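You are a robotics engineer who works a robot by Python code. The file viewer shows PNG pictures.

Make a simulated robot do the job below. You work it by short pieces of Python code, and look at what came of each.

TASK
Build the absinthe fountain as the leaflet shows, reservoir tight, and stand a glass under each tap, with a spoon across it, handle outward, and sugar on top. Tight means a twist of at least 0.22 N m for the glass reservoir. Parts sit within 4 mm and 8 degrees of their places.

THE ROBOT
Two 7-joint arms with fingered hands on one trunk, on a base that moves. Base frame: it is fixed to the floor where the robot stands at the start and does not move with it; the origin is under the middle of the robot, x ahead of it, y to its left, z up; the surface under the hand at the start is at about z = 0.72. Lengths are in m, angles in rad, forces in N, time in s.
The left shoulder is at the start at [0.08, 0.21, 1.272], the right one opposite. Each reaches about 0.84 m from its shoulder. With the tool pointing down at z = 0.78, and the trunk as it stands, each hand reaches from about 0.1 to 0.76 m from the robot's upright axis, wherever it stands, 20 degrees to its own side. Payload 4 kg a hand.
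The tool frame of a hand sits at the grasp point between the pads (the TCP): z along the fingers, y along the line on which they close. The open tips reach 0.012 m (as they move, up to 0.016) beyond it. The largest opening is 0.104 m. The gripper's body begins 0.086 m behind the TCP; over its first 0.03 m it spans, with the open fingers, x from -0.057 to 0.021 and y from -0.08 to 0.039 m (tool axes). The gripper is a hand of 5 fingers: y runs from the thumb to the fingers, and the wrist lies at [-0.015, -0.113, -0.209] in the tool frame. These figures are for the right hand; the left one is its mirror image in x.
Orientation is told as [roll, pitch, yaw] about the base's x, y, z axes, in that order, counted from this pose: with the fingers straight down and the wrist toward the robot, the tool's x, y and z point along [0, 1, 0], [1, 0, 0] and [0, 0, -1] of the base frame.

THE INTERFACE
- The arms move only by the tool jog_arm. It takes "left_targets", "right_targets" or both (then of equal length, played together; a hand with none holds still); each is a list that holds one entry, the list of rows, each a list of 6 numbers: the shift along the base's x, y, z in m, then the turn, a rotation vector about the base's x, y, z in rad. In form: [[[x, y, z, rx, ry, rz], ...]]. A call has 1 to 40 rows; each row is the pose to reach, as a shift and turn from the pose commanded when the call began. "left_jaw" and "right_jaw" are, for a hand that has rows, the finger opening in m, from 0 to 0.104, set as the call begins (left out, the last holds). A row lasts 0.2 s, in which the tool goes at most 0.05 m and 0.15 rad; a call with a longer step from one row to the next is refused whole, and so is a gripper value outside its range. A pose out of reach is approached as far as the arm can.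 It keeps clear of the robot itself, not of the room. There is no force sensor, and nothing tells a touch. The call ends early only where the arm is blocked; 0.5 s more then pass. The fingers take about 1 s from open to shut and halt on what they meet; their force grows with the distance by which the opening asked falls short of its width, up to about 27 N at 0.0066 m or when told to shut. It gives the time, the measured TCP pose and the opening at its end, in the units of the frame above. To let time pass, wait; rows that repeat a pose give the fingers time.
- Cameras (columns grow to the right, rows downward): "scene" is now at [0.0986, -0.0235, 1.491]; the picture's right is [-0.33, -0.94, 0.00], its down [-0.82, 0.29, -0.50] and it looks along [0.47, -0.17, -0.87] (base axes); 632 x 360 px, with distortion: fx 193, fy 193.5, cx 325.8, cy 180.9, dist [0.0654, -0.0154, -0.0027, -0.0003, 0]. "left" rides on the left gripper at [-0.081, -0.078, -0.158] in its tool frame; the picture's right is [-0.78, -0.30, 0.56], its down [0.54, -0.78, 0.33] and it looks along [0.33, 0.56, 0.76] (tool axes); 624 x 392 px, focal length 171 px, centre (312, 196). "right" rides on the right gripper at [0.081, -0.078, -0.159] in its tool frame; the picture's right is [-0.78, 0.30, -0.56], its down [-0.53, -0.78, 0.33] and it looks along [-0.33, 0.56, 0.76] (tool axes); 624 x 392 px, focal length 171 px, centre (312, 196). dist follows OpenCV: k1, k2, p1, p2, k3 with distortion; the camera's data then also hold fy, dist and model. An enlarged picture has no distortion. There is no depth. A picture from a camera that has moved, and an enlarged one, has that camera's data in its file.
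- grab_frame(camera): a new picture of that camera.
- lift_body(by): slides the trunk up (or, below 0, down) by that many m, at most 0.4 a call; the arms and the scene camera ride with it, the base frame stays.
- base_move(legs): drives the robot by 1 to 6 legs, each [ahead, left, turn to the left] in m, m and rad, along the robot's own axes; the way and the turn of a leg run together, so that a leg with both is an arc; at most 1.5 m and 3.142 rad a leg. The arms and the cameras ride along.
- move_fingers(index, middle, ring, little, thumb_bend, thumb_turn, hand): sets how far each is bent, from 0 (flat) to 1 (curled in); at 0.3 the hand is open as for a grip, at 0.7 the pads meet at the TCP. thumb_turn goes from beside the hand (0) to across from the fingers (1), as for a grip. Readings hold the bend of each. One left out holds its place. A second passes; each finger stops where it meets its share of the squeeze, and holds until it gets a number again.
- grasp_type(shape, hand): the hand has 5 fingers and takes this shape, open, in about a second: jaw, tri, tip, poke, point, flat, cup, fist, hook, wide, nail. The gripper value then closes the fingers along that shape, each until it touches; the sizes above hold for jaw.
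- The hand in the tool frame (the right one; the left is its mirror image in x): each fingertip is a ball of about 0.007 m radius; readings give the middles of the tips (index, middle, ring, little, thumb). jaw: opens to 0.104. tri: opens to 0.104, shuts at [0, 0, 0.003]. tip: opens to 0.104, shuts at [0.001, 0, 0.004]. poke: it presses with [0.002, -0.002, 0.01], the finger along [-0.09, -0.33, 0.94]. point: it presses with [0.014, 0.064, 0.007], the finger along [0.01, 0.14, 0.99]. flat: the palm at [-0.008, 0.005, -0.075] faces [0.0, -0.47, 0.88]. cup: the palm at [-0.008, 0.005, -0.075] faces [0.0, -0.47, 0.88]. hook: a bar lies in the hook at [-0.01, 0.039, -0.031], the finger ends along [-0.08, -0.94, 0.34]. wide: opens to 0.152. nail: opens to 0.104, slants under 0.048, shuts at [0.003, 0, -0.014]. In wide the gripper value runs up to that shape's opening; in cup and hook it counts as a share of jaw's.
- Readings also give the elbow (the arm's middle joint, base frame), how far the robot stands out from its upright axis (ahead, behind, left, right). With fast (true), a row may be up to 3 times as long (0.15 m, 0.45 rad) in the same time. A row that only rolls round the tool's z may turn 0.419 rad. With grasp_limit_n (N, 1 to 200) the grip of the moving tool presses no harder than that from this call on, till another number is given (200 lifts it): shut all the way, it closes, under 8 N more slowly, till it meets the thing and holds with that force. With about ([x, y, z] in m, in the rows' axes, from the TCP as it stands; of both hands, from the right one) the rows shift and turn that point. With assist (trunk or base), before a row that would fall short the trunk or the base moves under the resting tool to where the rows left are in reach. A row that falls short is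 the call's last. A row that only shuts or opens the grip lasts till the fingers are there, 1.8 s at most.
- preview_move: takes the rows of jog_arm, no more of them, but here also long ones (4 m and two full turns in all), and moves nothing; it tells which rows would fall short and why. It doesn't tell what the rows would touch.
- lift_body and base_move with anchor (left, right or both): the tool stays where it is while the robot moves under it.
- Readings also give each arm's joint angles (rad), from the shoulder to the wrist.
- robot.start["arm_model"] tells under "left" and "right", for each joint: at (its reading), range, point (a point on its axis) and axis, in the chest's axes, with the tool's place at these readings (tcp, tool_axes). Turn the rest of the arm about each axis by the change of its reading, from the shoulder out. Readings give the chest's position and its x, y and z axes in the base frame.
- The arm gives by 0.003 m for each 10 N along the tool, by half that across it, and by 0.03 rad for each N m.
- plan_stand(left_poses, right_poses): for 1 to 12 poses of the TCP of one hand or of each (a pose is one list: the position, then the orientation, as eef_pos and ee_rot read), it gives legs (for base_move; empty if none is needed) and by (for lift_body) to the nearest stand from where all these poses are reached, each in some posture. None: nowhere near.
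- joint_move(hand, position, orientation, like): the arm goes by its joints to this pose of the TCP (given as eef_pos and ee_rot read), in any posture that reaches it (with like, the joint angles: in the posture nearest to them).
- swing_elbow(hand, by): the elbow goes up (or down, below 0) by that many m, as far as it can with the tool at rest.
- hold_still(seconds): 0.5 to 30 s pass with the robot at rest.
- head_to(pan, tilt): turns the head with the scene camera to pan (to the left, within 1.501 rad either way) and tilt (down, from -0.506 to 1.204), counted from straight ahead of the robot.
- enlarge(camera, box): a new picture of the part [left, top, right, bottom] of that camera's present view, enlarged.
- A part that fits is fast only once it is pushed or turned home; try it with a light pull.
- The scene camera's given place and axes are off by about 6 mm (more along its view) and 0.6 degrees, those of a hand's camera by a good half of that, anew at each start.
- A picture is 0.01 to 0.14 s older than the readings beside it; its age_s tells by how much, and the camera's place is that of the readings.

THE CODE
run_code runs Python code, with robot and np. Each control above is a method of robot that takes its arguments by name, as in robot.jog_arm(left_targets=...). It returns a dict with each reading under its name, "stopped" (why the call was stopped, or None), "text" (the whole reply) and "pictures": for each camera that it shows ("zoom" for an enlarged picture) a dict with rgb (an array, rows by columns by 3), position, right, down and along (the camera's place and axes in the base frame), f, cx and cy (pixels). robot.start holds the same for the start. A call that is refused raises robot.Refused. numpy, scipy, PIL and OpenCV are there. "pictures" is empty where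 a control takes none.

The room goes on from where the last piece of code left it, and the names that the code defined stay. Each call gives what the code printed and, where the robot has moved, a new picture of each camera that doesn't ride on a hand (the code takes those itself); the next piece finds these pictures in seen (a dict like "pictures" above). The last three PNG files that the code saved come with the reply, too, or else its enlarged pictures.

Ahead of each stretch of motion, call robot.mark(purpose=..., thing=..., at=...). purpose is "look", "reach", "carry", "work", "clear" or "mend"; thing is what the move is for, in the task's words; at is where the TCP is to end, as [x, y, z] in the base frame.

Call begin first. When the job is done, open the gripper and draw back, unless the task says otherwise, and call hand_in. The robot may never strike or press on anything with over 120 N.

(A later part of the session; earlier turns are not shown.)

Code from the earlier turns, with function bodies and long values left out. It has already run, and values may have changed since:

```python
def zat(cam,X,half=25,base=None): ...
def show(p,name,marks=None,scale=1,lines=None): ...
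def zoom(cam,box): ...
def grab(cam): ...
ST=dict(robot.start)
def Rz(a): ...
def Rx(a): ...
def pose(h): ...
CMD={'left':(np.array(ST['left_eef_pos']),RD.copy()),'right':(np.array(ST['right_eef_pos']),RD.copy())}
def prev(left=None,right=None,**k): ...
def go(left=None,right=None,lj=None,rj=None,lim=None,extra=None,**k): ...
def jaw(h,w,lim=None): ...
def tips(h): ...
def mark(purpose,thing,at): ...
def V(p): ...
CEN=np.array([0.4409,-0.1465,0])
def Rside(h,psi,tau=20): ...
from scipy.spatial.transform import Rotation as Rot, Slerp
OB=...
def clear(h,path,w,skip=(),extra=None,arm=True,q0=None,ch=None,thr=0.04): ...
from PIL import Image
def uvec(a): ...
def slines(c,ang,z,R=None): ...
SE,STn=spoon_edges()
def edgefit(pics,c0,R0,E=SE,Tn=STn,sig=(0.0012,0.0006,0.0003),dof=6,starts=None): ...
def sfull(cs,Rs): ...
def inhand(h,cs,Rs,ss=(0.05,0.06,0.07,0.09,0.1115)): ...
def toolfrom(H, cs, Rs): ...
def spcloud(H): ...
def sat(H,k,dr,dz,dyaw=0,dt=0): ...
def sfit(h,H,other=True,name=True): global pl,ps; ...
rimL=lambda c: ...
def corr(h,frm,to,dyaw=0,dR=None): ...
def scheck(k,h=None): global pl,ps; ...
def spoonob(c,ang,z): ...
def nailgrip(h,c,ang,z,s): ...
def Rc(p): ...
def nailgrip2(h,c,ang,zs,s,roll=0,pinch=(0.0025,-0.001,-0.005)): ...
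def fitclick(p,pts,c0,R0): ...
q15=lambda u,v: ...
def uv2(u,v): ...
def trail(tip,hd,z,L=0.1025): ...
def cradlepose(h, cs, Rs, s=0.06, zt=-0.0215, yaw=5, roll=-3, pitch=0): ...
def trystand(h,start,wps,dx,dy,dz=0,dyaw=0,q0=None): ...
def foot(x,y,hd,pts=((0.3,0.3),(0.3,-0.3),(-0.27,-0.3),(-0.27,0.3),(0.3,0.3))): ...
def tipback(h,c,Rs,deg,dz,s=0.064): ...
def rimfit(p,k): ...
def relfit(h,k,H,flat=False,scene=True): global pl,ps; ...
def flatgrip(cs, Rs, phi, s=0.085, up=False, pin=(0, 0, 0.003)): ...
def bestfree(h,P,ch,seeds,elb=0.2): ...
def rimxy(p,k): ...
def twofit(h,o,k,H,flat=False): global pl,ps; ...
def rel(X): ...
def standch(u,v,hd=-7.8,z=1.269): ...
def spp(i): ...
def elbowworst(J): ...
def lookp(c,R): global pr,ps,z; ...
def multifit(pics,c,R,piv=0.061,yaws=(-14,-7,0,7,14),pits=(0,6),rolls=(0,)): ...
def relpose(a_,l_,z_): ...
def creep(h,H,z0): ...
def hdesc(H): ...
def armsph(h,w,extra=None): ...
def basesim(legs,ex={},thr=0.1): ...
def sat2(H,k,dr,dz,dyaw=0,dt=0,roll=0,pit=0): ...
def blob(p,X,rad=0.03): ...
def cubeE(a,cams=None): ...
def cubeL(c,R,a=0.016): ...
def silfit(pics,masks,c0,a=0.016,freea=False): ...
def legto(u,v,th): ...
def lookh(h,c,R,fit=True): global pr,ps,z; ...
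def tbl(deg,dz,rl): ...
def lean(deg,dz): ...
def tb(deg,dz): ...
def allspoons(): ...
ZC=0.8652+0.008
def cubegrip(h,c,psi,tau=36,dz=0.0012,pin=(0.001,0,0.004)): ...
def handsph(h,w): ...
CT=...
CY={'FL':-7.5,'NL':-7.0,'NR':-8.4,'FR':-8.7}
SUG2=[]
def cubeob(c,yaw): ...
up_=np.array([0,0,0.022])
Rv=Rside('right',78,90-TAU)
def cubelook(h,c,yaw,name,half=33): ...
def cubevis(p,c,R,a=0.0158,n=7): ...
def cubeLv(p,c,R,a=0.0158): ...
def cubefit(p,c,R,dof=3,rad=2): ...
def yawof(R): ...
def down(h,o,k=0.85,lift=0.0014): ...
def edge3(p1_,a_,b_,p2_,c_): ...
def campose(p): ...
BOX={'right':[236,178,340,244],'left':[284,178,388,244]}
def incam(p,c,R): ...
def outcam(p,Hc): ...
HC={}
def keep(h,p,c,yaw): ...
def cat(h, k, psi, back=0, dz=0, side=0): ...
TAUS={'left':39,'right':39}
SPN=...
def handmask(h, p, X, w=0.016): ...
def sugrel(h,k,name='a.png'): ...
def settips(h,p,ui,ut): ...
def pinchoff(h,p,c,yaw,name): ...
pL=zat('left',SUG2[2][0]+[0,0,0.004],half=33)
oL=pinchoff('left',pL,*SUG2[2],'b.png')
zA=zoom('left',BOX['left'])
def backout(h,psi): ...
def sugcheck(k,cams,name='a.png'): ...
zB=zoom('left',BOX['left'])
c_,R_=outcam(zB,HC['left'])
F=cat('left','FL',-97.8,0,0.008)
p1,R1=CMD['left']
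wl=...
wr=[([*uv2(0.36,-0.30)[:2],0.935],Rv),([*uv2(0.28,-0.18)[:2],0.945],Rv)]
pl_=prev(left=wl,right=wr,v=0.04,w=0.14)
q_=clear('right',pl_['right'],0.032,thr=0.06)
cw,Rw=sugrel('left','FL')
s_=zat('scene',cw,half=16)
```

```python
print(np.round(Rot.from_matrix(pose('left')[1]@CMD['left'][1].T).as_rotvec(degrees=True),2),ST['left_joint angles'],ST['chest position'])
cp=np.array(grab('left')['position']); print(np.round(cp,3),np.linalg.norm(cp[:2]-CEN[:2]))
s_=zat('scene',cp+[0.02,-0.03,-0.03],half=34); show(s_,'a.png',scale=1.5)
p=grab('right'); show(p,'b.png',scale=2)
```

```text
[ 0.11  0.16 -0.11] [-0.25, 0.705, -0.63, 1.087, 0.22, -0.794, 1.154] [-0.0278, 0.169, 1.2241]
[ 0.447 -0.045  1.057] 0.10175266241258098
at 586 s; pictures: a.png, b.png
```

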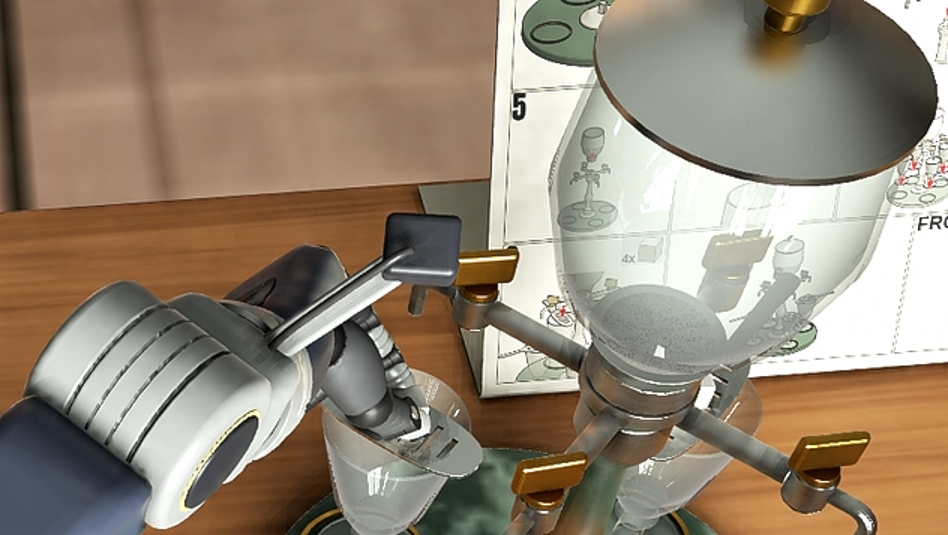

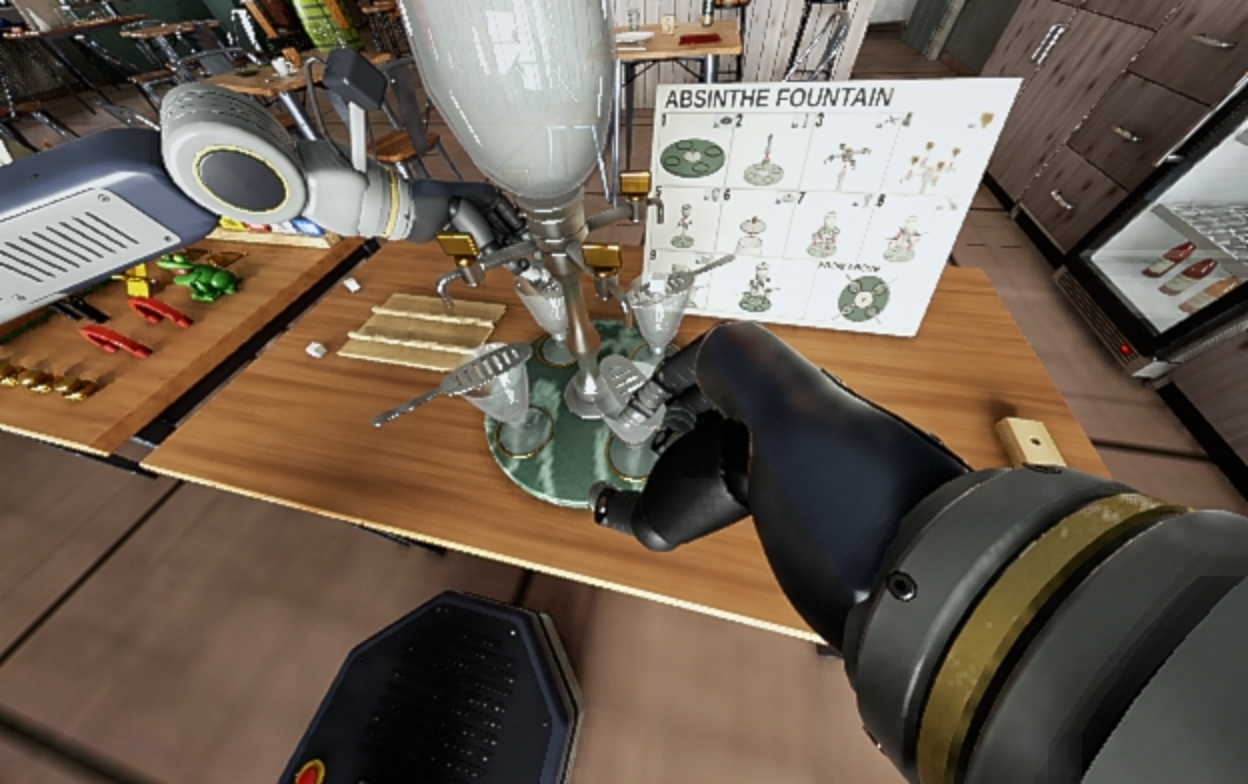

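```python
p1,R1=CMD['left']; s_=np.array([0.0034,0.0030,0])
r=go(left=[(p1+s_,R1),(p1+s_+[0,0,-0.002],R1)],v=0.004,smooth=0.5)
print(ST['left_eef_pos'],np.round(CMD['left'][0],4))
cw,Rw=sugrel('left','FL')
s_=zat('scene',cw,half=16); show(s_,'b.png',scale=1.5,lines=cubeLv(s_,cw,Rw)+slines(SPN['FL'][0],0,0.8652,Rz(SPN['FL'][1]))[:1])
```

```text
[0.5272, -0.0826, 0.8827] [ 0.5306 -0.0807  0.885 ]
[-0.2 -0.6 -3. ] -1.3 q0.62  [-0.8  0.  -1.5] -0.7 q0.65  [-1.4  0.8  0. ] 0.2 q0.70  [-1.8  1.4  1.5] 0.1 q0.69  [-2.2  2.   3. ] 0.1 q0.68
cube refit [ 0.3 -0.4  0. ] -1.0 q 0.46 | cube to target [ 1.  -0.5  3.9] yaw err -1.0 tilt [ 0.2 -0.1]
at 587 s; pictures: scene, a.png, b.png
```

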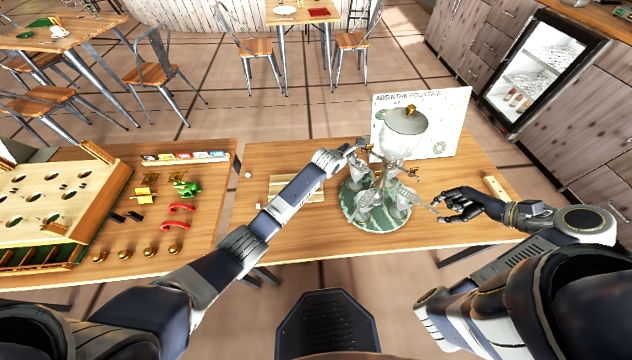

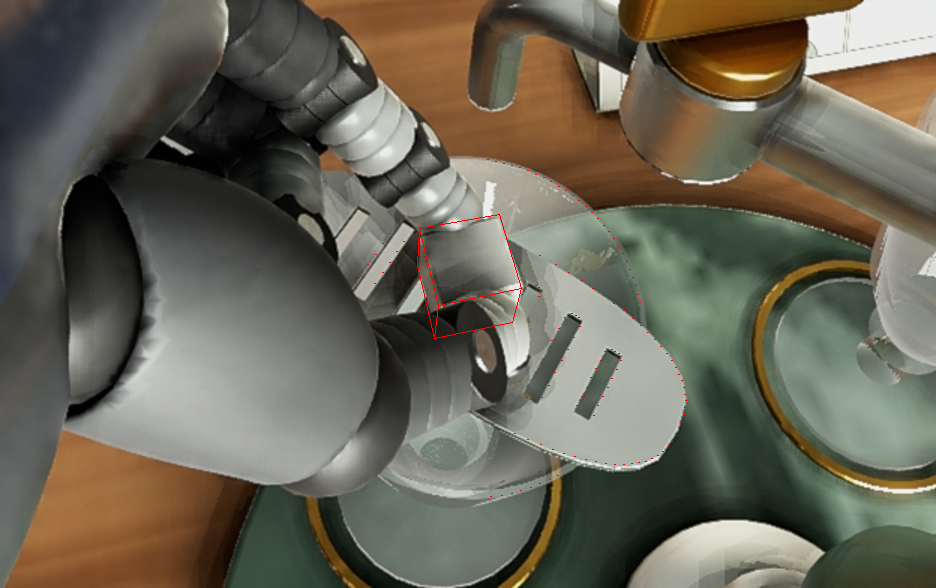

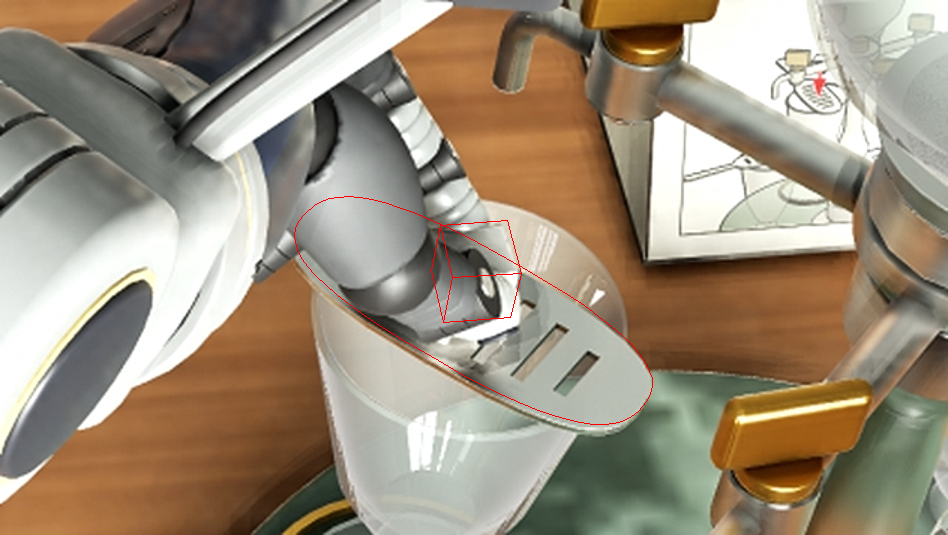

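```python
p1,R1=CMD['left']
r=go(left=[(p1+[-0.0006,0.0003,-0.003],R1)],v=0.003,smooth=0.5)
print(ST['left_eef_pos'],np.round(CMD['left'][0],4))
cw,Rw=sugrel('left','FL')
s_=zat('scene',np.array([*CT['FL'],ZC]),half=16); show(s_,'b.png',scale=1.5,lines=cubeLv(s_,np.array([*CT['FL'],ZC]),Rw))
```

```text
[0.5271, -0.08, 0.8789] [ 0.53   -0.0804  0.882 ]
[-0.3 -0.7 -3. ] -1.0 q0.59  [-0.9  0.1 -1.5] -0.2 q0.64  [-1.4  0.7  0. ] -0.1 q0.70  [-1.7  1.3  1.5] 0.1 q0.67  [-2.1  1.7  3. ] -0.5 q0.63
cube refit [ 0.3 -0.5  0. ] -0.3 q 0.44 | cube to target [1.8 0.7 0.7] yaw err -0.4 tilt [ 0.3 -0.1]
at 587 s; pictures: scene, a.png, b.png
```

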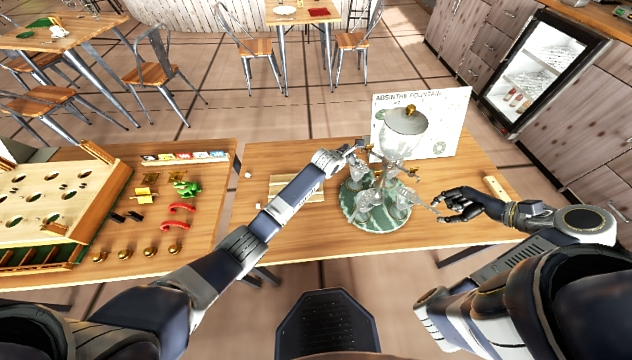

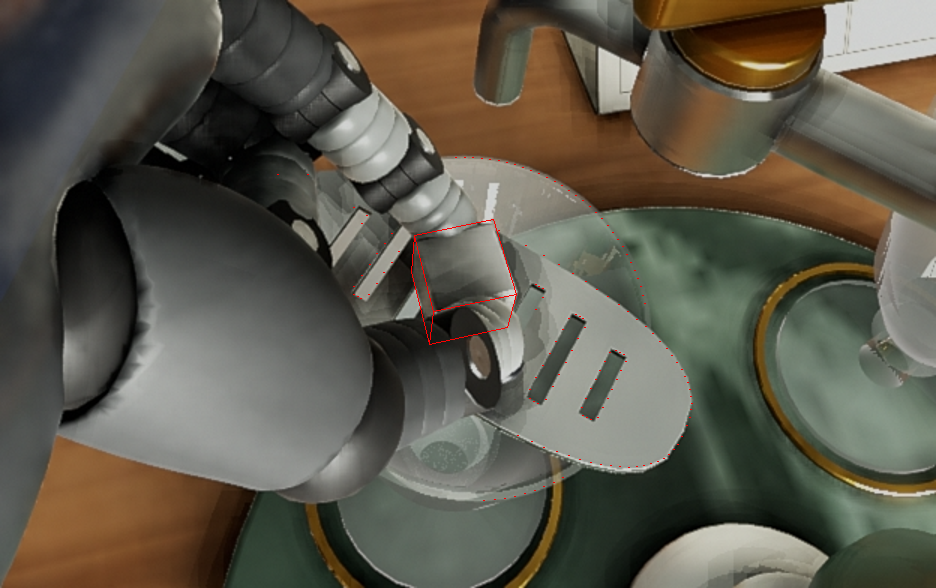

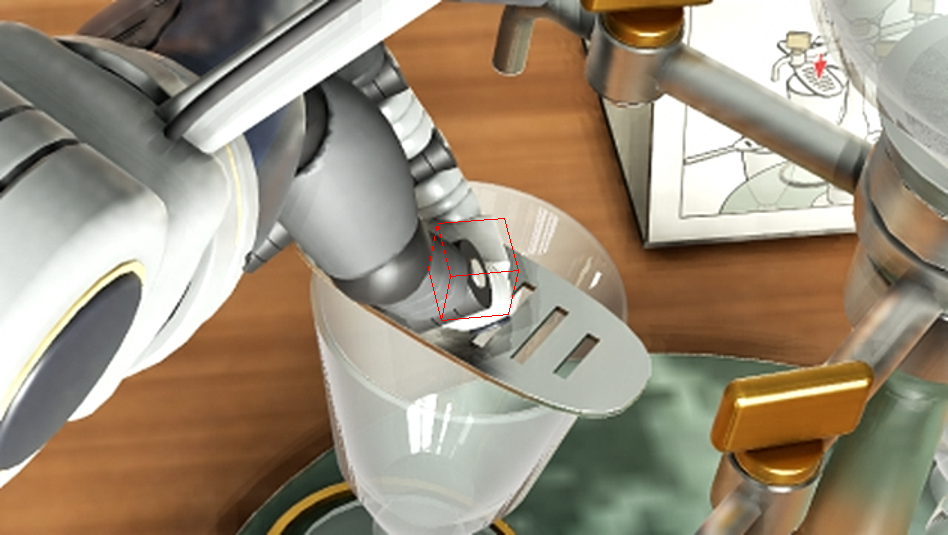

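```python
mark('carry','sugar onto the far-left spoon',CMD['left'][0])
r=jaw('left',0.032,lim=5); print(ST['left_width'])
cw,Rw=sugrel('left','FL')
```

```text
0.0322
[ 0.1 -0.8 -3. ] -2.2 q0.60  [-0.9  0.1 -1.5] -0.2 q0.63  [-1.4  0.7  0. ] 0.1 q0.66  [-1.8  1.3  1.5] 0.0 q0.66  [-2.1  1.8  3. ] -0.4 q0.64
cube refit [-0.5  0.   0. ] 2.3 q 0.67 | cube to target [0.8 1.  0.9] yaw err 2.3 tilt [ 0.2 -0.1]
at 589 s; pictures: scene, a.png
```

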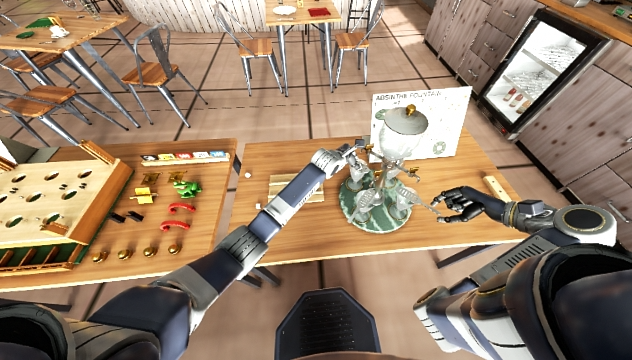

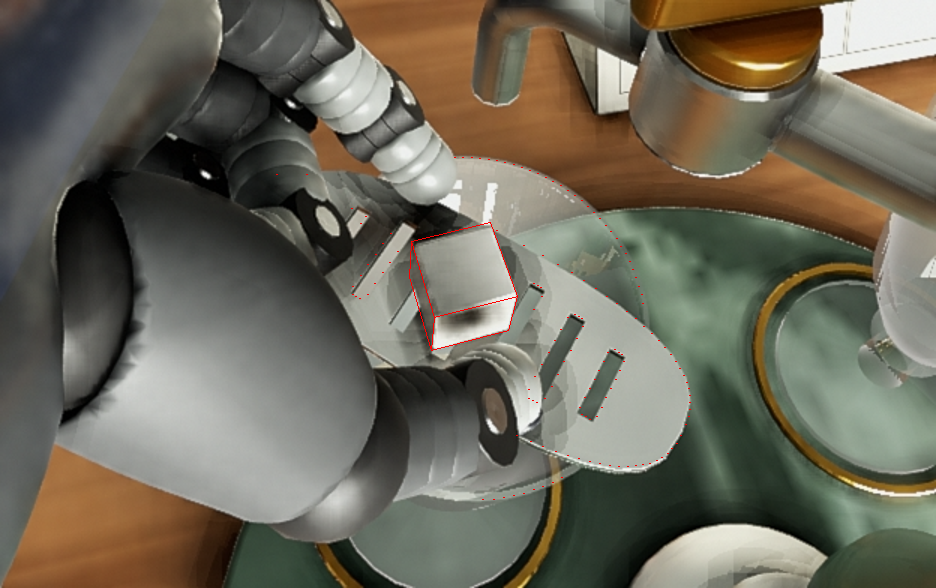

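```python
OB['uFL']=cubeob(np.array([*CT['FL'],ZC]),-6)
print('at the touch:',end=' '); q_=clear('left',[(np.array([0.5211,0.4024,0.7394]),Rx(2.1)@Rside('left',-55,51))],0.032,arm=False,thr=0.02)
for tau in (22,26,30):
    P=cubegrip('left',SUG2[3][0],-40.1,tau); print(tau,'pick',end=' '); q_=clear('left',[P],0.032,arm=False,thr=0.03)
    P=cubegrip('left',[*CT['NL'],ZC],-97.0,tau); print(tau,'place',end=' '); q_=clear('left',[P,(P[0]+[0,0,0.008],P[1])],0.032,arm=False,thr=0.04)
```

```text
at the touch: left 1 rows: {'ntable': (-6, 'litM', 0), 'table': (7, 'thumb', 0)}
22 pick left 1 rows: {'cD': (8, 'thumb', 0), 'ntable': (8, 'litP', 0), 'table': (2, 'tip', 0)}
22 place left 2 rows: {'fountain': (15, 'palm', 0), 'gC': (11, 'tip', 0), 'sNL': (3, 'tip', 0)}
26 pick left 1 rows: {'cD': (8, 'thumb', 0), 'ntable': (7, 'litP', 0), 'table': (2, 'tip', 0)}
26 place left 2 rows: {'fountain': (21, 'palm', 0), 'gC': (11, 'tip', 0), 'sNL': (3, 'tip', 0)}
30 pick left 1 rows: {'cD': (8, 'thumb', 0), 'ntable': (2, 'litM', 0), 'table': (2, 'tip', 0)}
30 place left 2 rows: {'fountain': (26, 'prox', 1), 'gC': (11, 'tip', 0), 'sNL': (3, 'tip', 0)}
at 589 s; pictures: none, as the robot has not moved
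```

```python
TAUS['left']=25
GL=cubegrip('left',SUG2[3][0],SUG2[3][1],25)
wl=backout('left',-97.8)+[([0.62,0.22,0.88],Rside('left',-65,60)),(GL[0]+[-0.005,-0.012,0.06],GL[1]),(GL[0]+up_,GL[1])]
pl_=prev(left=wl,v=0.04,w=0.14,smooth=1.2); q_=clear('left',pl_['left'],0.032,thr=0.04); print(np.round(q_,2))
mark('reach','far sugar cube',GL[0])
r=go(left=wl,v=0.04,w=0.14,smooth=1.2)
print(ST['left_eef_pos'],np.round(CMD['left'][0],4))
_=sugcheck('FL',['scene'])
pL=zat('left',SUG2[3][0]+[0,0,0.008],half=33); oL=pinchoff('left',pL,*SUG2[3],'b.png')
```

```text
18 rows: every row is in reach
left fingertips at the last pose, as now bent (base frame): [[0.705, 0.397, 0.752], [0.664, 0.396, 0.795], [0.649, 0.405, 0.795], [0.638, 0.413, 0.798], [0.674, 0.361, 0.753]]
left 18 rows: {'fountain': (28, 'cam', 0), 'gA': (14, 'tip', 0), 'sFL': (10, 'tip', 0), 'cD': (14, 'tip', 17), 'ntable': (10, 'litP', 17), 'uFL': (3, 'thumb', 0), 'table': (24, 'tip', 17)}
[ 0.24  0.65 -0.28  0.77 -0.29 -0.74  1.35]
[0.6879, 0.3813, 0.7552] [0.6891 0.3808 0.7572]
FL scene spoon [-0.5  1.1] 0.2 q 0.74 | cube - spoon [1.2 1.3] cube - target [1.2 0.7] yaw 2.7 q 0.66
left cube [0.6913 0.3788 0.7308] yaw -39.7 q 0.73 cube - tips [  2.3  -0.9 -20.9] pinch line yaw 50.7
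at 593 s; pictures: scene, a.png, b.png
```

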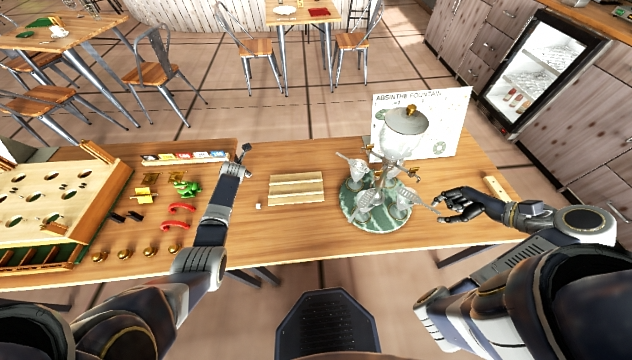

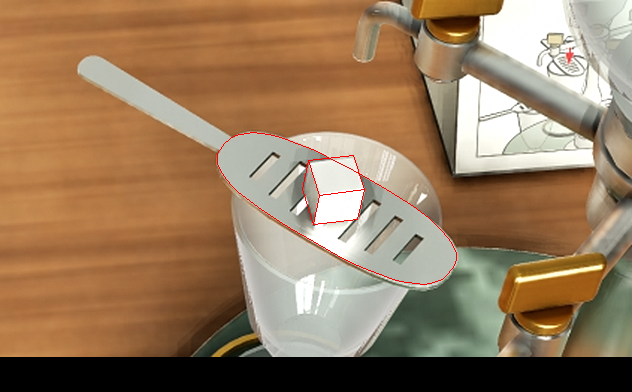

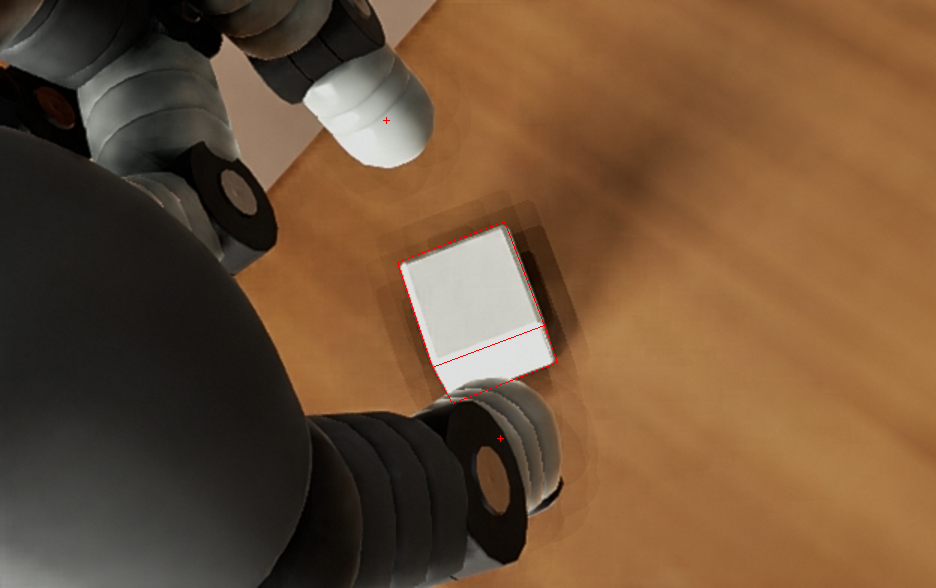

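```python
r=go(left=down('left',oL,lift=0.0012),v=0.009,smooth=1.0)
print(ST['left_eef_pos'],np.round(CMD['left'][0],4),np.round(Rot.from_matrix(pose('left')[1]@CMD['left'][1].T).as_rotvec(degrees=True),2))
pL=zat('left',SUG2[3][0]+[0,0,0.008],half=33); oL=pinchoff('left',pL,*SUG2[3],'b.png')
```

```text
[0.6909, 0.3807, 0.7348] [0.691  0.38   0.7375] [ 0.03 -0.15 -0.15]
left cube [0.691  0.3777 0.7308] yaw -40.4 q 0.85 cube - tips [-0.3  0.2 -1.9] pinch line yaw 50.7
at 594 s; pictures: scene, b.png
```

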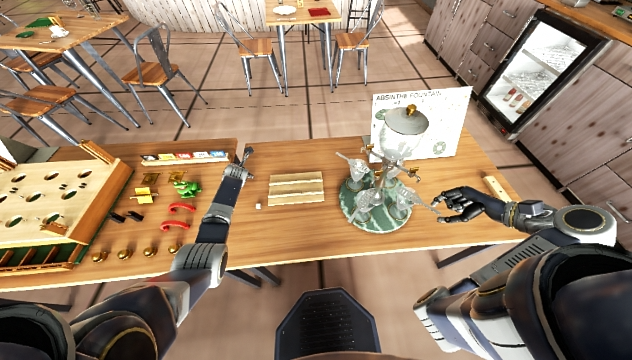

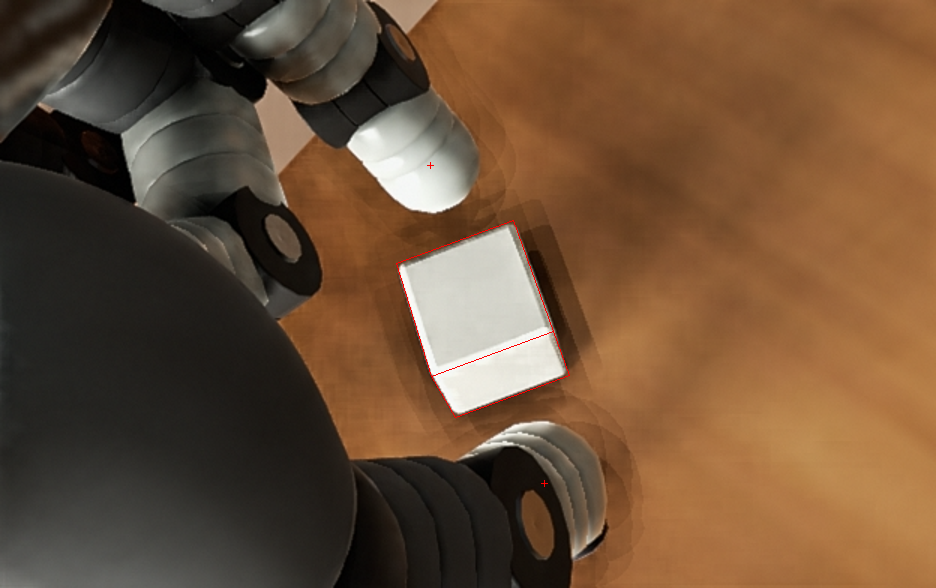

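```python
r=jaw('left',0.0,lim=5)
pL=zat('left',SUG2[3][0]+[0,0,0.004],half=33); oL=pinchoff('left',pL,*SUG2[3],'b.png')
keep('left',pL,oL[0],oL[1]); zA=zoom('left',BOX['left'])
p1,R1=CMD['left']; OB.pop('cD',None)
F=cat('left','NL',-97.8,0,0.008)
mark('carry','sugar to the near-left spoon',F[0])
r=go(left=[(p1+[0,-0.002,0.02],R1),(p1+[-0.005,-0.015,0.05],R1)],v=0.015,smooth=1.0)
zB=zoom('left',BOX['left']); c_,R_=outcam(zB,HC['left'])
Image.fromarray(np.hstack([zA['rgb'],np.asarray(show(zB,None,lines=cubeLv(zB,c_,R_)))])).save('a.png'); print(ST['left_width'])
wl=[([0.52,0.20,0.90],Rside('left',-80,65)),cat('left','NL',-97.8,0.10,0.04,0.02),cat('left','NL',-97.8,0.03,0.014,0.002),F]
pl_=prev(left=wl,v=0.04,w=0.14); q_=clear('left',pl_['left'],0.016,thr=0.05); print(np.round(q_,2))
```

```text
left cube [0.6906 0.3773 0.7308] yaw -41.8 q 0.74 cube - tips [-0.4 -0.4 -1.8] pinch line yaw 50.7
0.014
16 rows: every row is in reach
left fingertips at the last pose, as now bent (base frame): [[0.393, -0.065, 0.881], [0.38, -0.03, 0.932], [0.379, -0.011, 0.931], [0.379, 0.002, 0.931], [0.366, -0.061, 0.882]]
left 16 rows: {'fountain': (19, 'palm', 15), 'gC': (19, 'tip', 14), 'sNL': (10, 'thumb', 15)}
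[-0.37  0.49 -0.7   1.53 -0.12 -1.29  1.3 ]
at 598 s; pictures: scene, b.png, a.png
```

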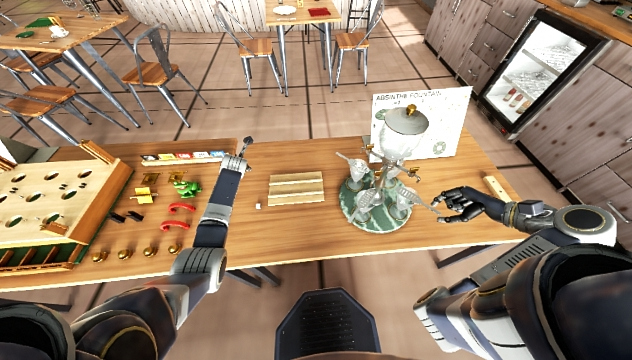

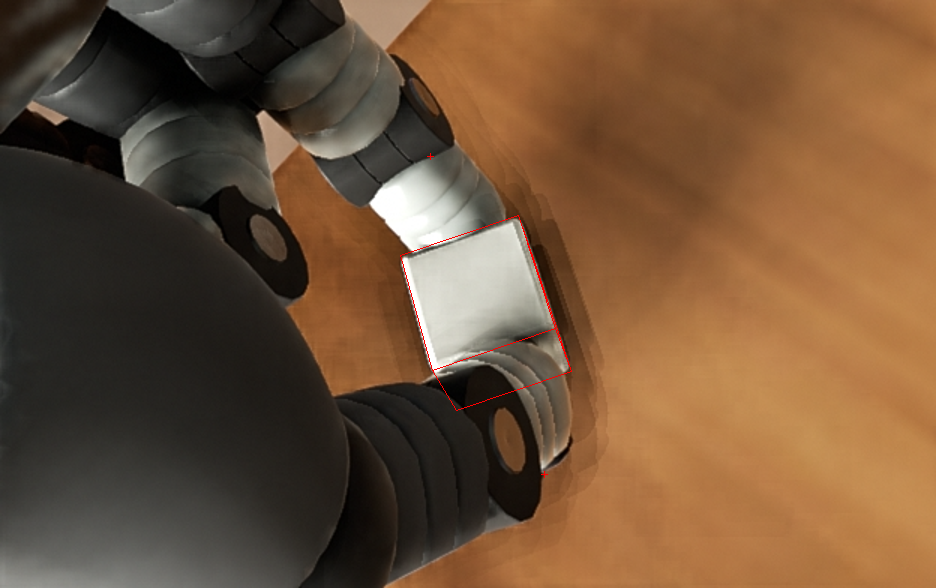

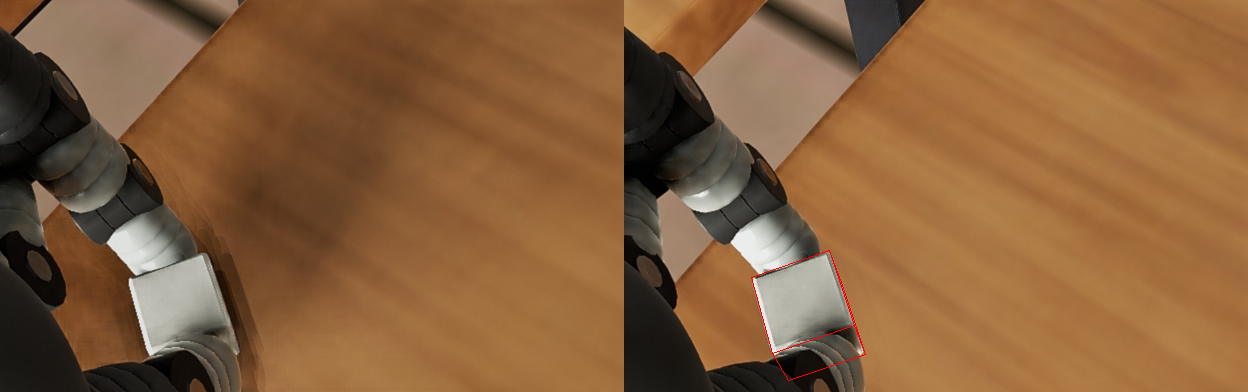

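```python
F=cat('left','NL',-97.8,0,0.0085); wl[-1]=F
r=go(left=wl,v=0.04,w=0.14)
print(ST['left_eef_pos'],np.round(CMD['left'][0],4),ST['left_width'])
cw,Rw=sugrel('left','NL')
s_=zat('scene',cw,half=18); show(s_,'b.png',scale=1.5,lines=cubeLv(s_,cw,Rw)+slines(SPN['NL'][0],0,0.8652,Rz(SPN['NL'][1]))[:1])
p=zat('right',cw+[0,0,0.02],half=40); show(p,'c.png',scale=1.5,lines=cubeLv(p,cw,Rw)+slines(SPN['NL'][0],0,0.8652,Rz(SPN['NL'][1]))[:1])
```

```text
[0.379, -0.0592, 0.8837] [ 0.381  -0.0613  0.8857] 0.0124
[ 2.1  0.2 -3. ] 2.0 q0.51  [ 1.6  0.4 -1.5] 1.3 q0.57  [1.2 0.8 0. ] 0.1 q0.62  [0.6 1.  1.5] -0.2 q0.61  [-0.   1.3  3. ] -0.4 q0.58
cube refit [-0.2 -0.6  0. ] 1.4 q 0.63 | cube to target [-0.7  0.6  5.7] yaw err 1.3 tilt [ 0.2 -0.1]
at 601 s; pictures: scene, a.png, b.png, c.png
```

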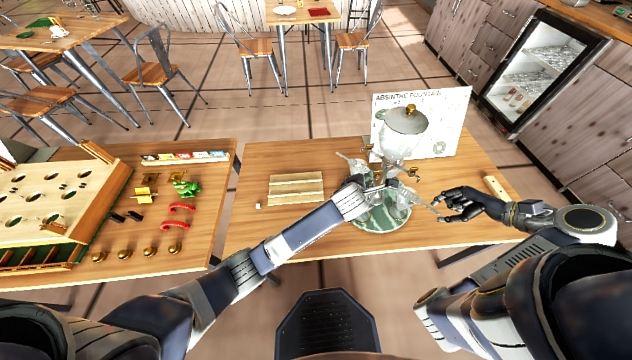

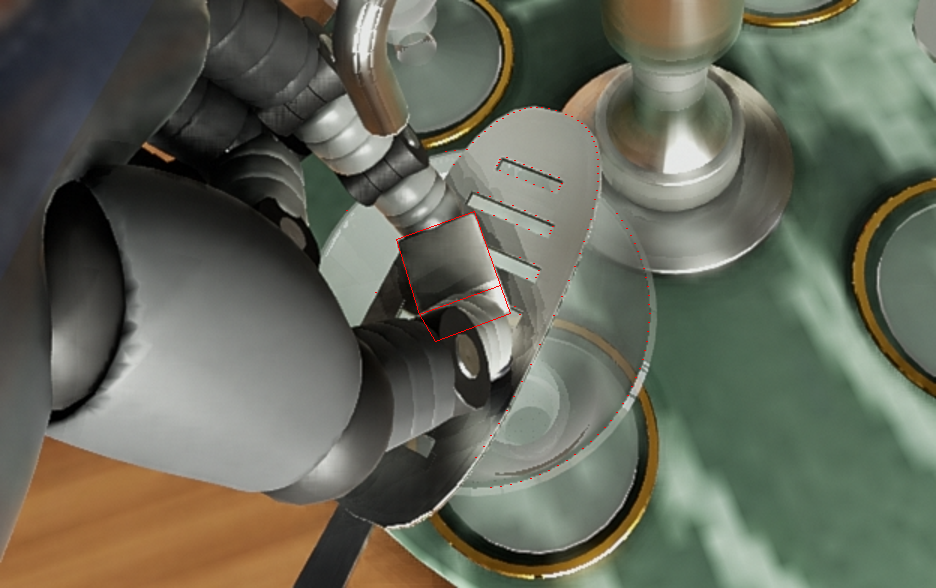

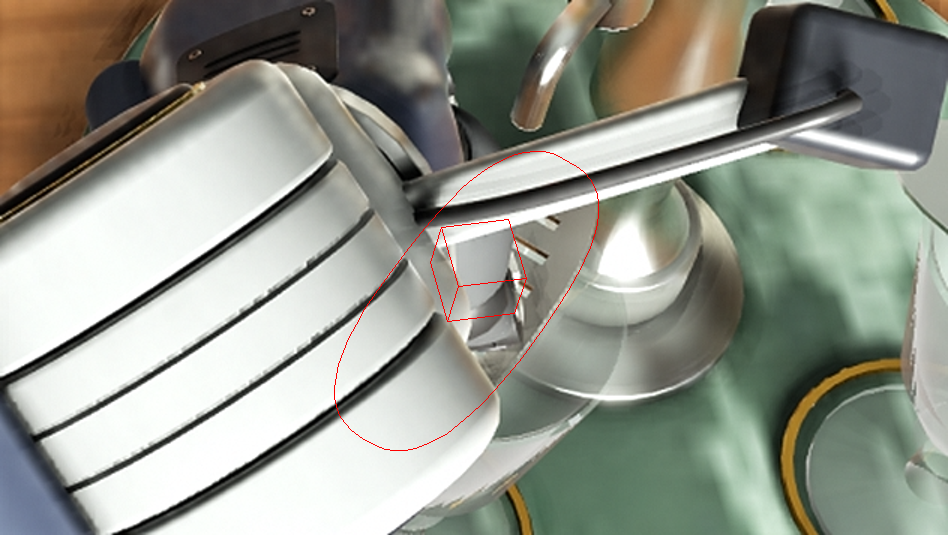

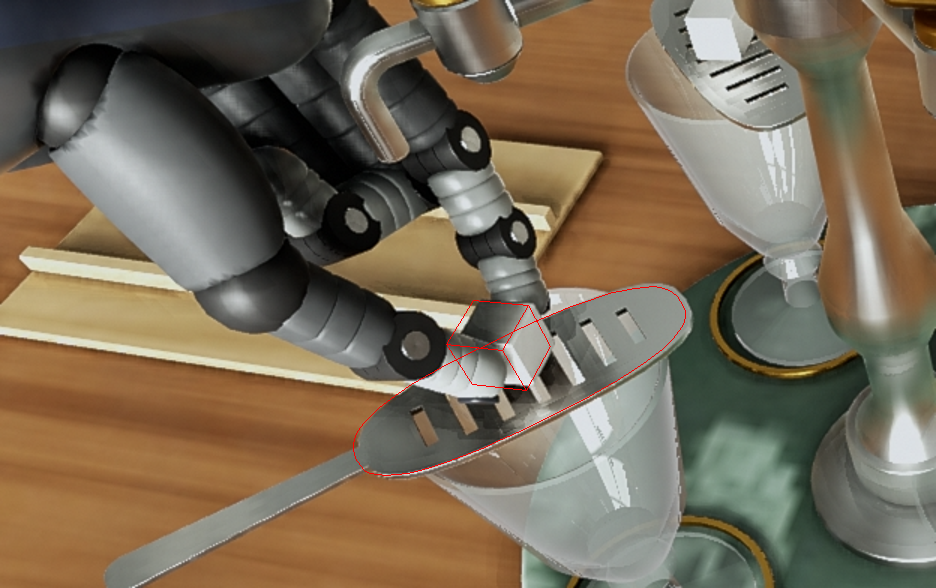

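```python
import inspect
print(CMD['left'][0] if isinstance(CMD['left'],(list,tuple)) else CMD['left'])
print(pose('left')[0], pose('right')[0])
print(CT, CY, ZC)
r_=sugrel('left','NL')
print(r_)
```

```text
[ 0.381  -0.0613  0.8857]
[ 0.379  -0.0592  0.8837] [ 0.2518 -0.2158  0.9448]
{'FL': array([ 0.5248, -0.0847]), 'NL': array([ 0.378 , -0.0633]), 'NR': array([ 0.3573, -0.21  ]), 'FR': array([ 0.5046, -0.231 ])} {'FL': -7.5, 'NL': -7.0, 'NR': -8.4, 'FR': -8.7} 0.8732
[ 2.1  0.2 -3. ] 2.0 q0.51  [ 1.6  0.4 -1.5] 1.3 q0.57  [1.2 0.8 0. ] 0.1 q0.62  [0.6 1.  1.5] -0.2 q0.62  [-0.   1.3  3. ] -0.4 q0.58
cube refit [-0.2 -0.6  0. ] 1.4 q 0.63 | cube to target [-0.7  0.6  5.7] yaw err 1.3 tilt [ 0.2 -0.1]
(array([ 0.3773, -0.0627,  0.8789]), array([[-0.0991,  0.9951,  0.0033],
       [-0.9951, -0.0991, -0.0018],
       [-0.0014, -0.0035,  1.    ]]))
at 601 s; pictures: a.png
```

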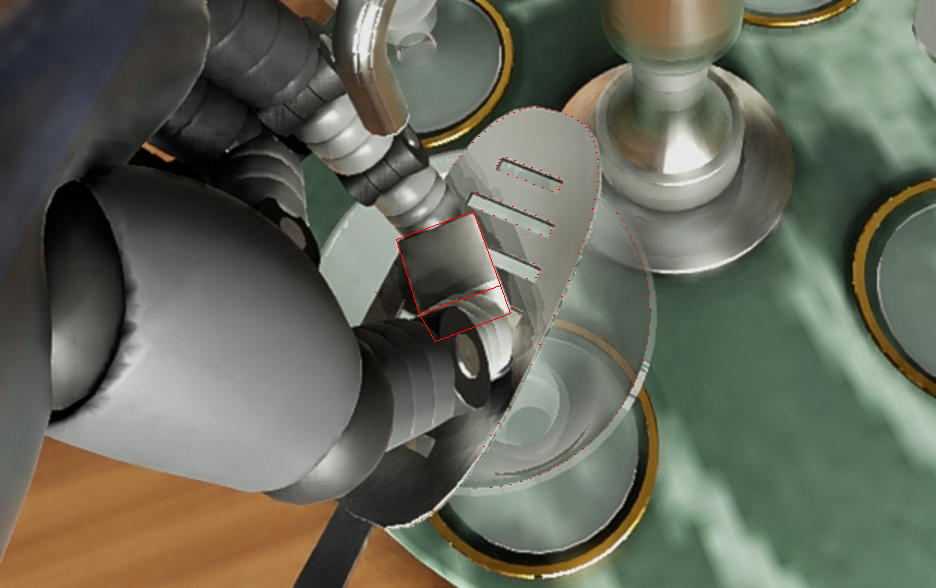

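```python
p0,R0=CMD['left'][0].copy(),CMD['left'][1].copy()
pt=p0+np.array([0.0005,-0.0005,-0.0050])
mark("carry","sugar cube",[float(x) for x in pt])
r=go(left=[(pt,R0)],v=0.004)
print(pose('left')[0])
r_=sugrel('left','NL')
```

```text
[ 0.3803 -0.0631  0.8795]
[ 0.5 -0.3 -3. ] 1.5 q0.58  [ 0.1  0.1 -1.5] 0.3 q0.61  [-0.4  0.3  0. ] -0.3 q0.60  [-1.1  0.7  1.5] -0.5 q0.56  [-1.7  1.   3. ] -1.1 q0.56
cube refit [ 1.1 -0.7  0. ] 2.2 q 0.64 | cube to target [ 2.1 -1.   1.3] yaw err 2.2 tilt [0.2 0. ]
at 602 s; pictures: scene, a.png
```

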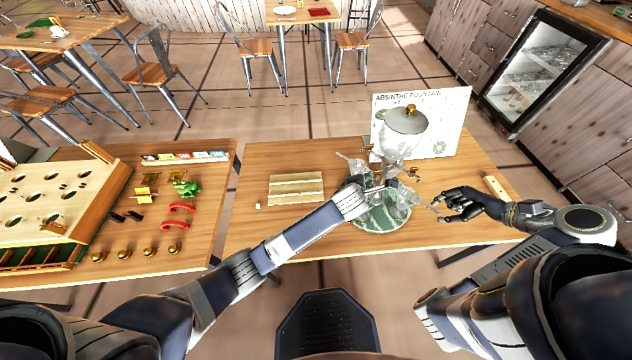

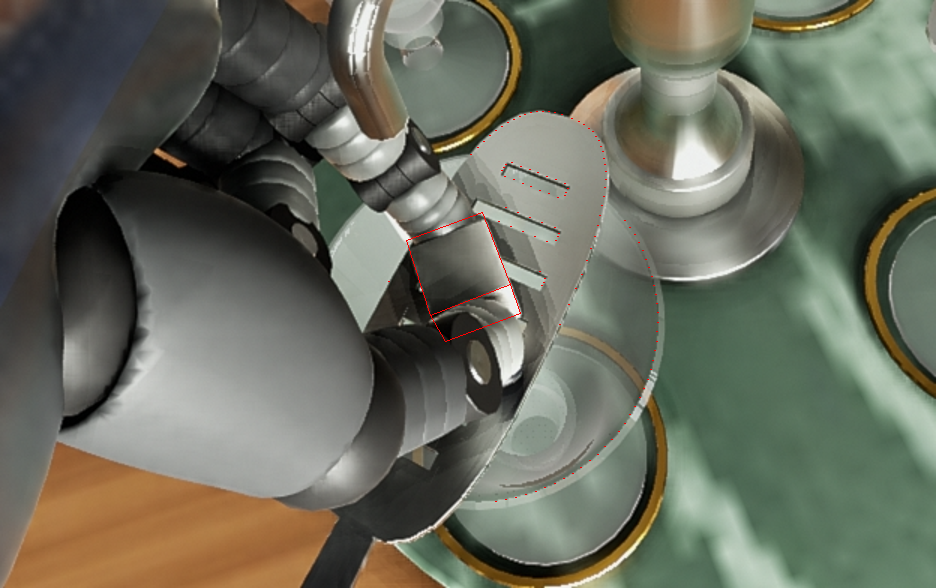

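```python
try:
    print(sugcheck('NL',['right','left'],name='b.png'))
except Exception as e:
    import traceback; traceback.print_exc()
```

```text
NL right spoon [-0.7 -2.5] 0.1 q 0.71 | cube - spoon [2.1 0.4] cube - target [2.5 0.2] yaw 7.6 q 0.59
NL left spoon [-0.7  0.2] 0.3 q 0.43 | cube - spoon [ 2.4 -1. ] cube - target [ 2.8 -1.2] yaw 3.0 q 0.63
[array([[[ 67,  70,  70],
        [ 65,  68,  68],
        [ 66,  70,  69],
        ...,
        [  0,   0,   0],
        [  0,   0,   0],
        [  0,   0,   0]],

       [[ 69,  71,  72],
        [ 68,  71,  71],
        [ 67,  71,  70],
        ...,
        [  0,   0,   0],
        [  0,   0,   0],
        [  0,   0,   0]],

       [[ 69,  71,  72],
        [ 69,  72,  72],
        [ 67,  71,  71],
        ...,
        [  0,   0,   0],
        [  0,   0,   0],
        [  0,   0,   0]],

       ...,

       [[170, 115,  66],
        [168, 114,  64],
        [169, 115,  65],
        ...,
        [  0,   0,   0],
        [  0,   0,   0],
        [  0,   0,   0]],

       [[172, 116,  67],
        [171, 115,  66],
        [170, 115,  66],
        ...,
        [  0,   0,   0],
        [  0,   0,   0],
        [  0,   0,   0]],

       [[174, 117,  69],
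        [173, 116,  67],
        [172, 116,  67],
        ...,
        [  0,   0,   0],
        [  0,   0,   0],
        [  0,   0,   0]]], shape=(392, 632, 3), dtype=uint8), array([[[ 45,  47,  57],
        [ 45,  48,  57],
        [ 47,  50,  59],
        ...,
        [  0,   0,   0],
        [  0,   0,   0],
        [  0,   0,   0]],

       [[ 46,  49,  58],
        [ 47,  50,  59],
        [ 47,  50,  59],
        ...,
        [  0,   0,   0],
        [  0,   0,   0],
        [  0,   0,   0]],

       [[ 45,  48,  57],
        [ 46,  49,  58],
        [ 48,  51,  61],
        ...,
        [  0,   0,   0],
        [  0,   0,   0],
        [  0,   0,   0]],

       ...,

       [[174, 118,  65],
        [174, 119,  66],
        [172, 117,  65],
        ...,
        [  0,   0,   0],
        [  0,   0,   0],
        [  0,   0,   0]],

       [[174, 120,  67],
        [173, 118,  65],
        [172, 117,  65],
        ...,
        [  0,   0,   0],
        [  0,   0,   0],
        [  0,   0,   0]],

       [[174, 120,  67],
        [174, 119,  66],
        [174, 119,  66],
        ...,
        [  0,   0,   0],
        [  0,   0,   0],
        [  0,   0,   0]]], shape=(392, 632, 3), dtype=uint8)]
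at 602 s; pictures: b.png
```

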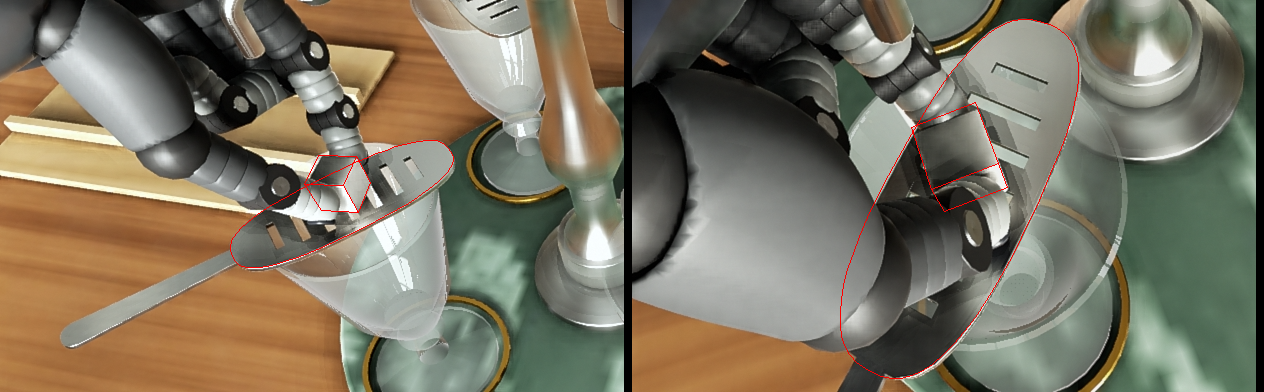

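```python
p0,R0=CMD['left'][0].copy(),CMD['left'][1].copy()
pt=p0+np.array([-0.0014,0.0005,-0.0006])
mark("carry","sugar cube",[float(x) for x in pt])
r=go(left=[(pt,R0)],v=0.004)
print(pose('left')[0])
r_=sugrel('left','NL')
_=sugcheck('NL',['right','left'],name='b.png')
```

```text
[ 0.3792 -0.0607  0.879 ]
[ 1.1  0.2 -3. ] 1.8 q0.57  [ 0.7  0.4 -1.5] 0.7 q0.60  [0.2 0.7 0. ] -0.1 q0.61  [-0.3  1.   1.5] -0.7 q0.59  [-1.   1.4  3. ] -0.9 q0.57
cube refit [ 0.1 -0.7  0. ] 3.4 q 0.63 | cube to target [ 0.  -0.4  0.3] yaw err 3.4 tilt [ 0.2 -0.1]
NL right spoon [-0.6 -2.5] 0.3 q 0.69 | cube - spoon [0.3 0.6] cube - target [0.7 0.4] yaw 6.1 q 0.58
NL left spoon [0.  0.7] 0.4 q 0.43 | cube - spoon [ 1.1 -0.1] cube - target [ 1.5 -0.3] yaw 2.4 q 0.61
at 603 s; pictures: scene, a.png, b.png
```

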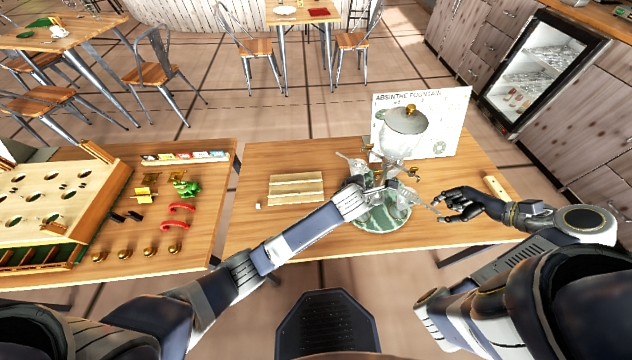

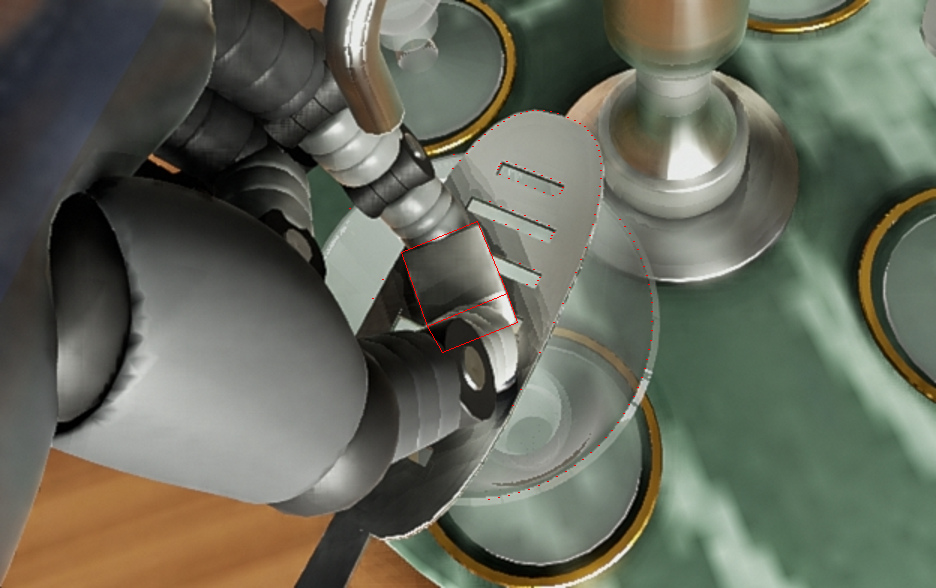

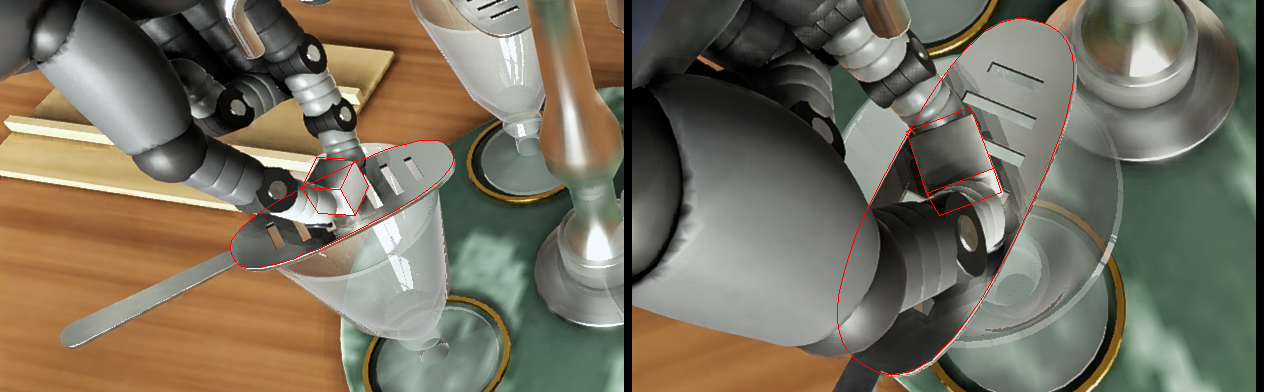

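```python
mark("clear","sugar cube",[float(x) for x in CMD['left'][0]])
r=jaw('left',0.032,lim=5)
print(pose('left')[0]); print(tips('left'))
_=sugcheck('NL',['right','left'],name='b.png')
```

```text
[ 0.3792 -0.0607  0.8789]
[[ 0.4017 -0.0647  0.8754]
 [ 0.3778 -0.0322  0.9183]
 [ 0.3772 -0.0136  0.9185]
 [ 0.3782 -0.0003  0.921 ]
 [ 0.3551 -0.0595  0.876 ]]
NL right spoon [-0.8 -2.6] 0.1 q 0.65 | cube - spoon [-0.3  0.6] cube - target [0.1 0.4] yaw 5.8 q 0.71
NL left spoon [0.  0.6] 0.4 q 0.42 | cube - spoon [-0.5  0.5] cube - target [-0.1  0.3] yaw 2.9 q 0.71
at 605 s; pictures: scene, b.png
```

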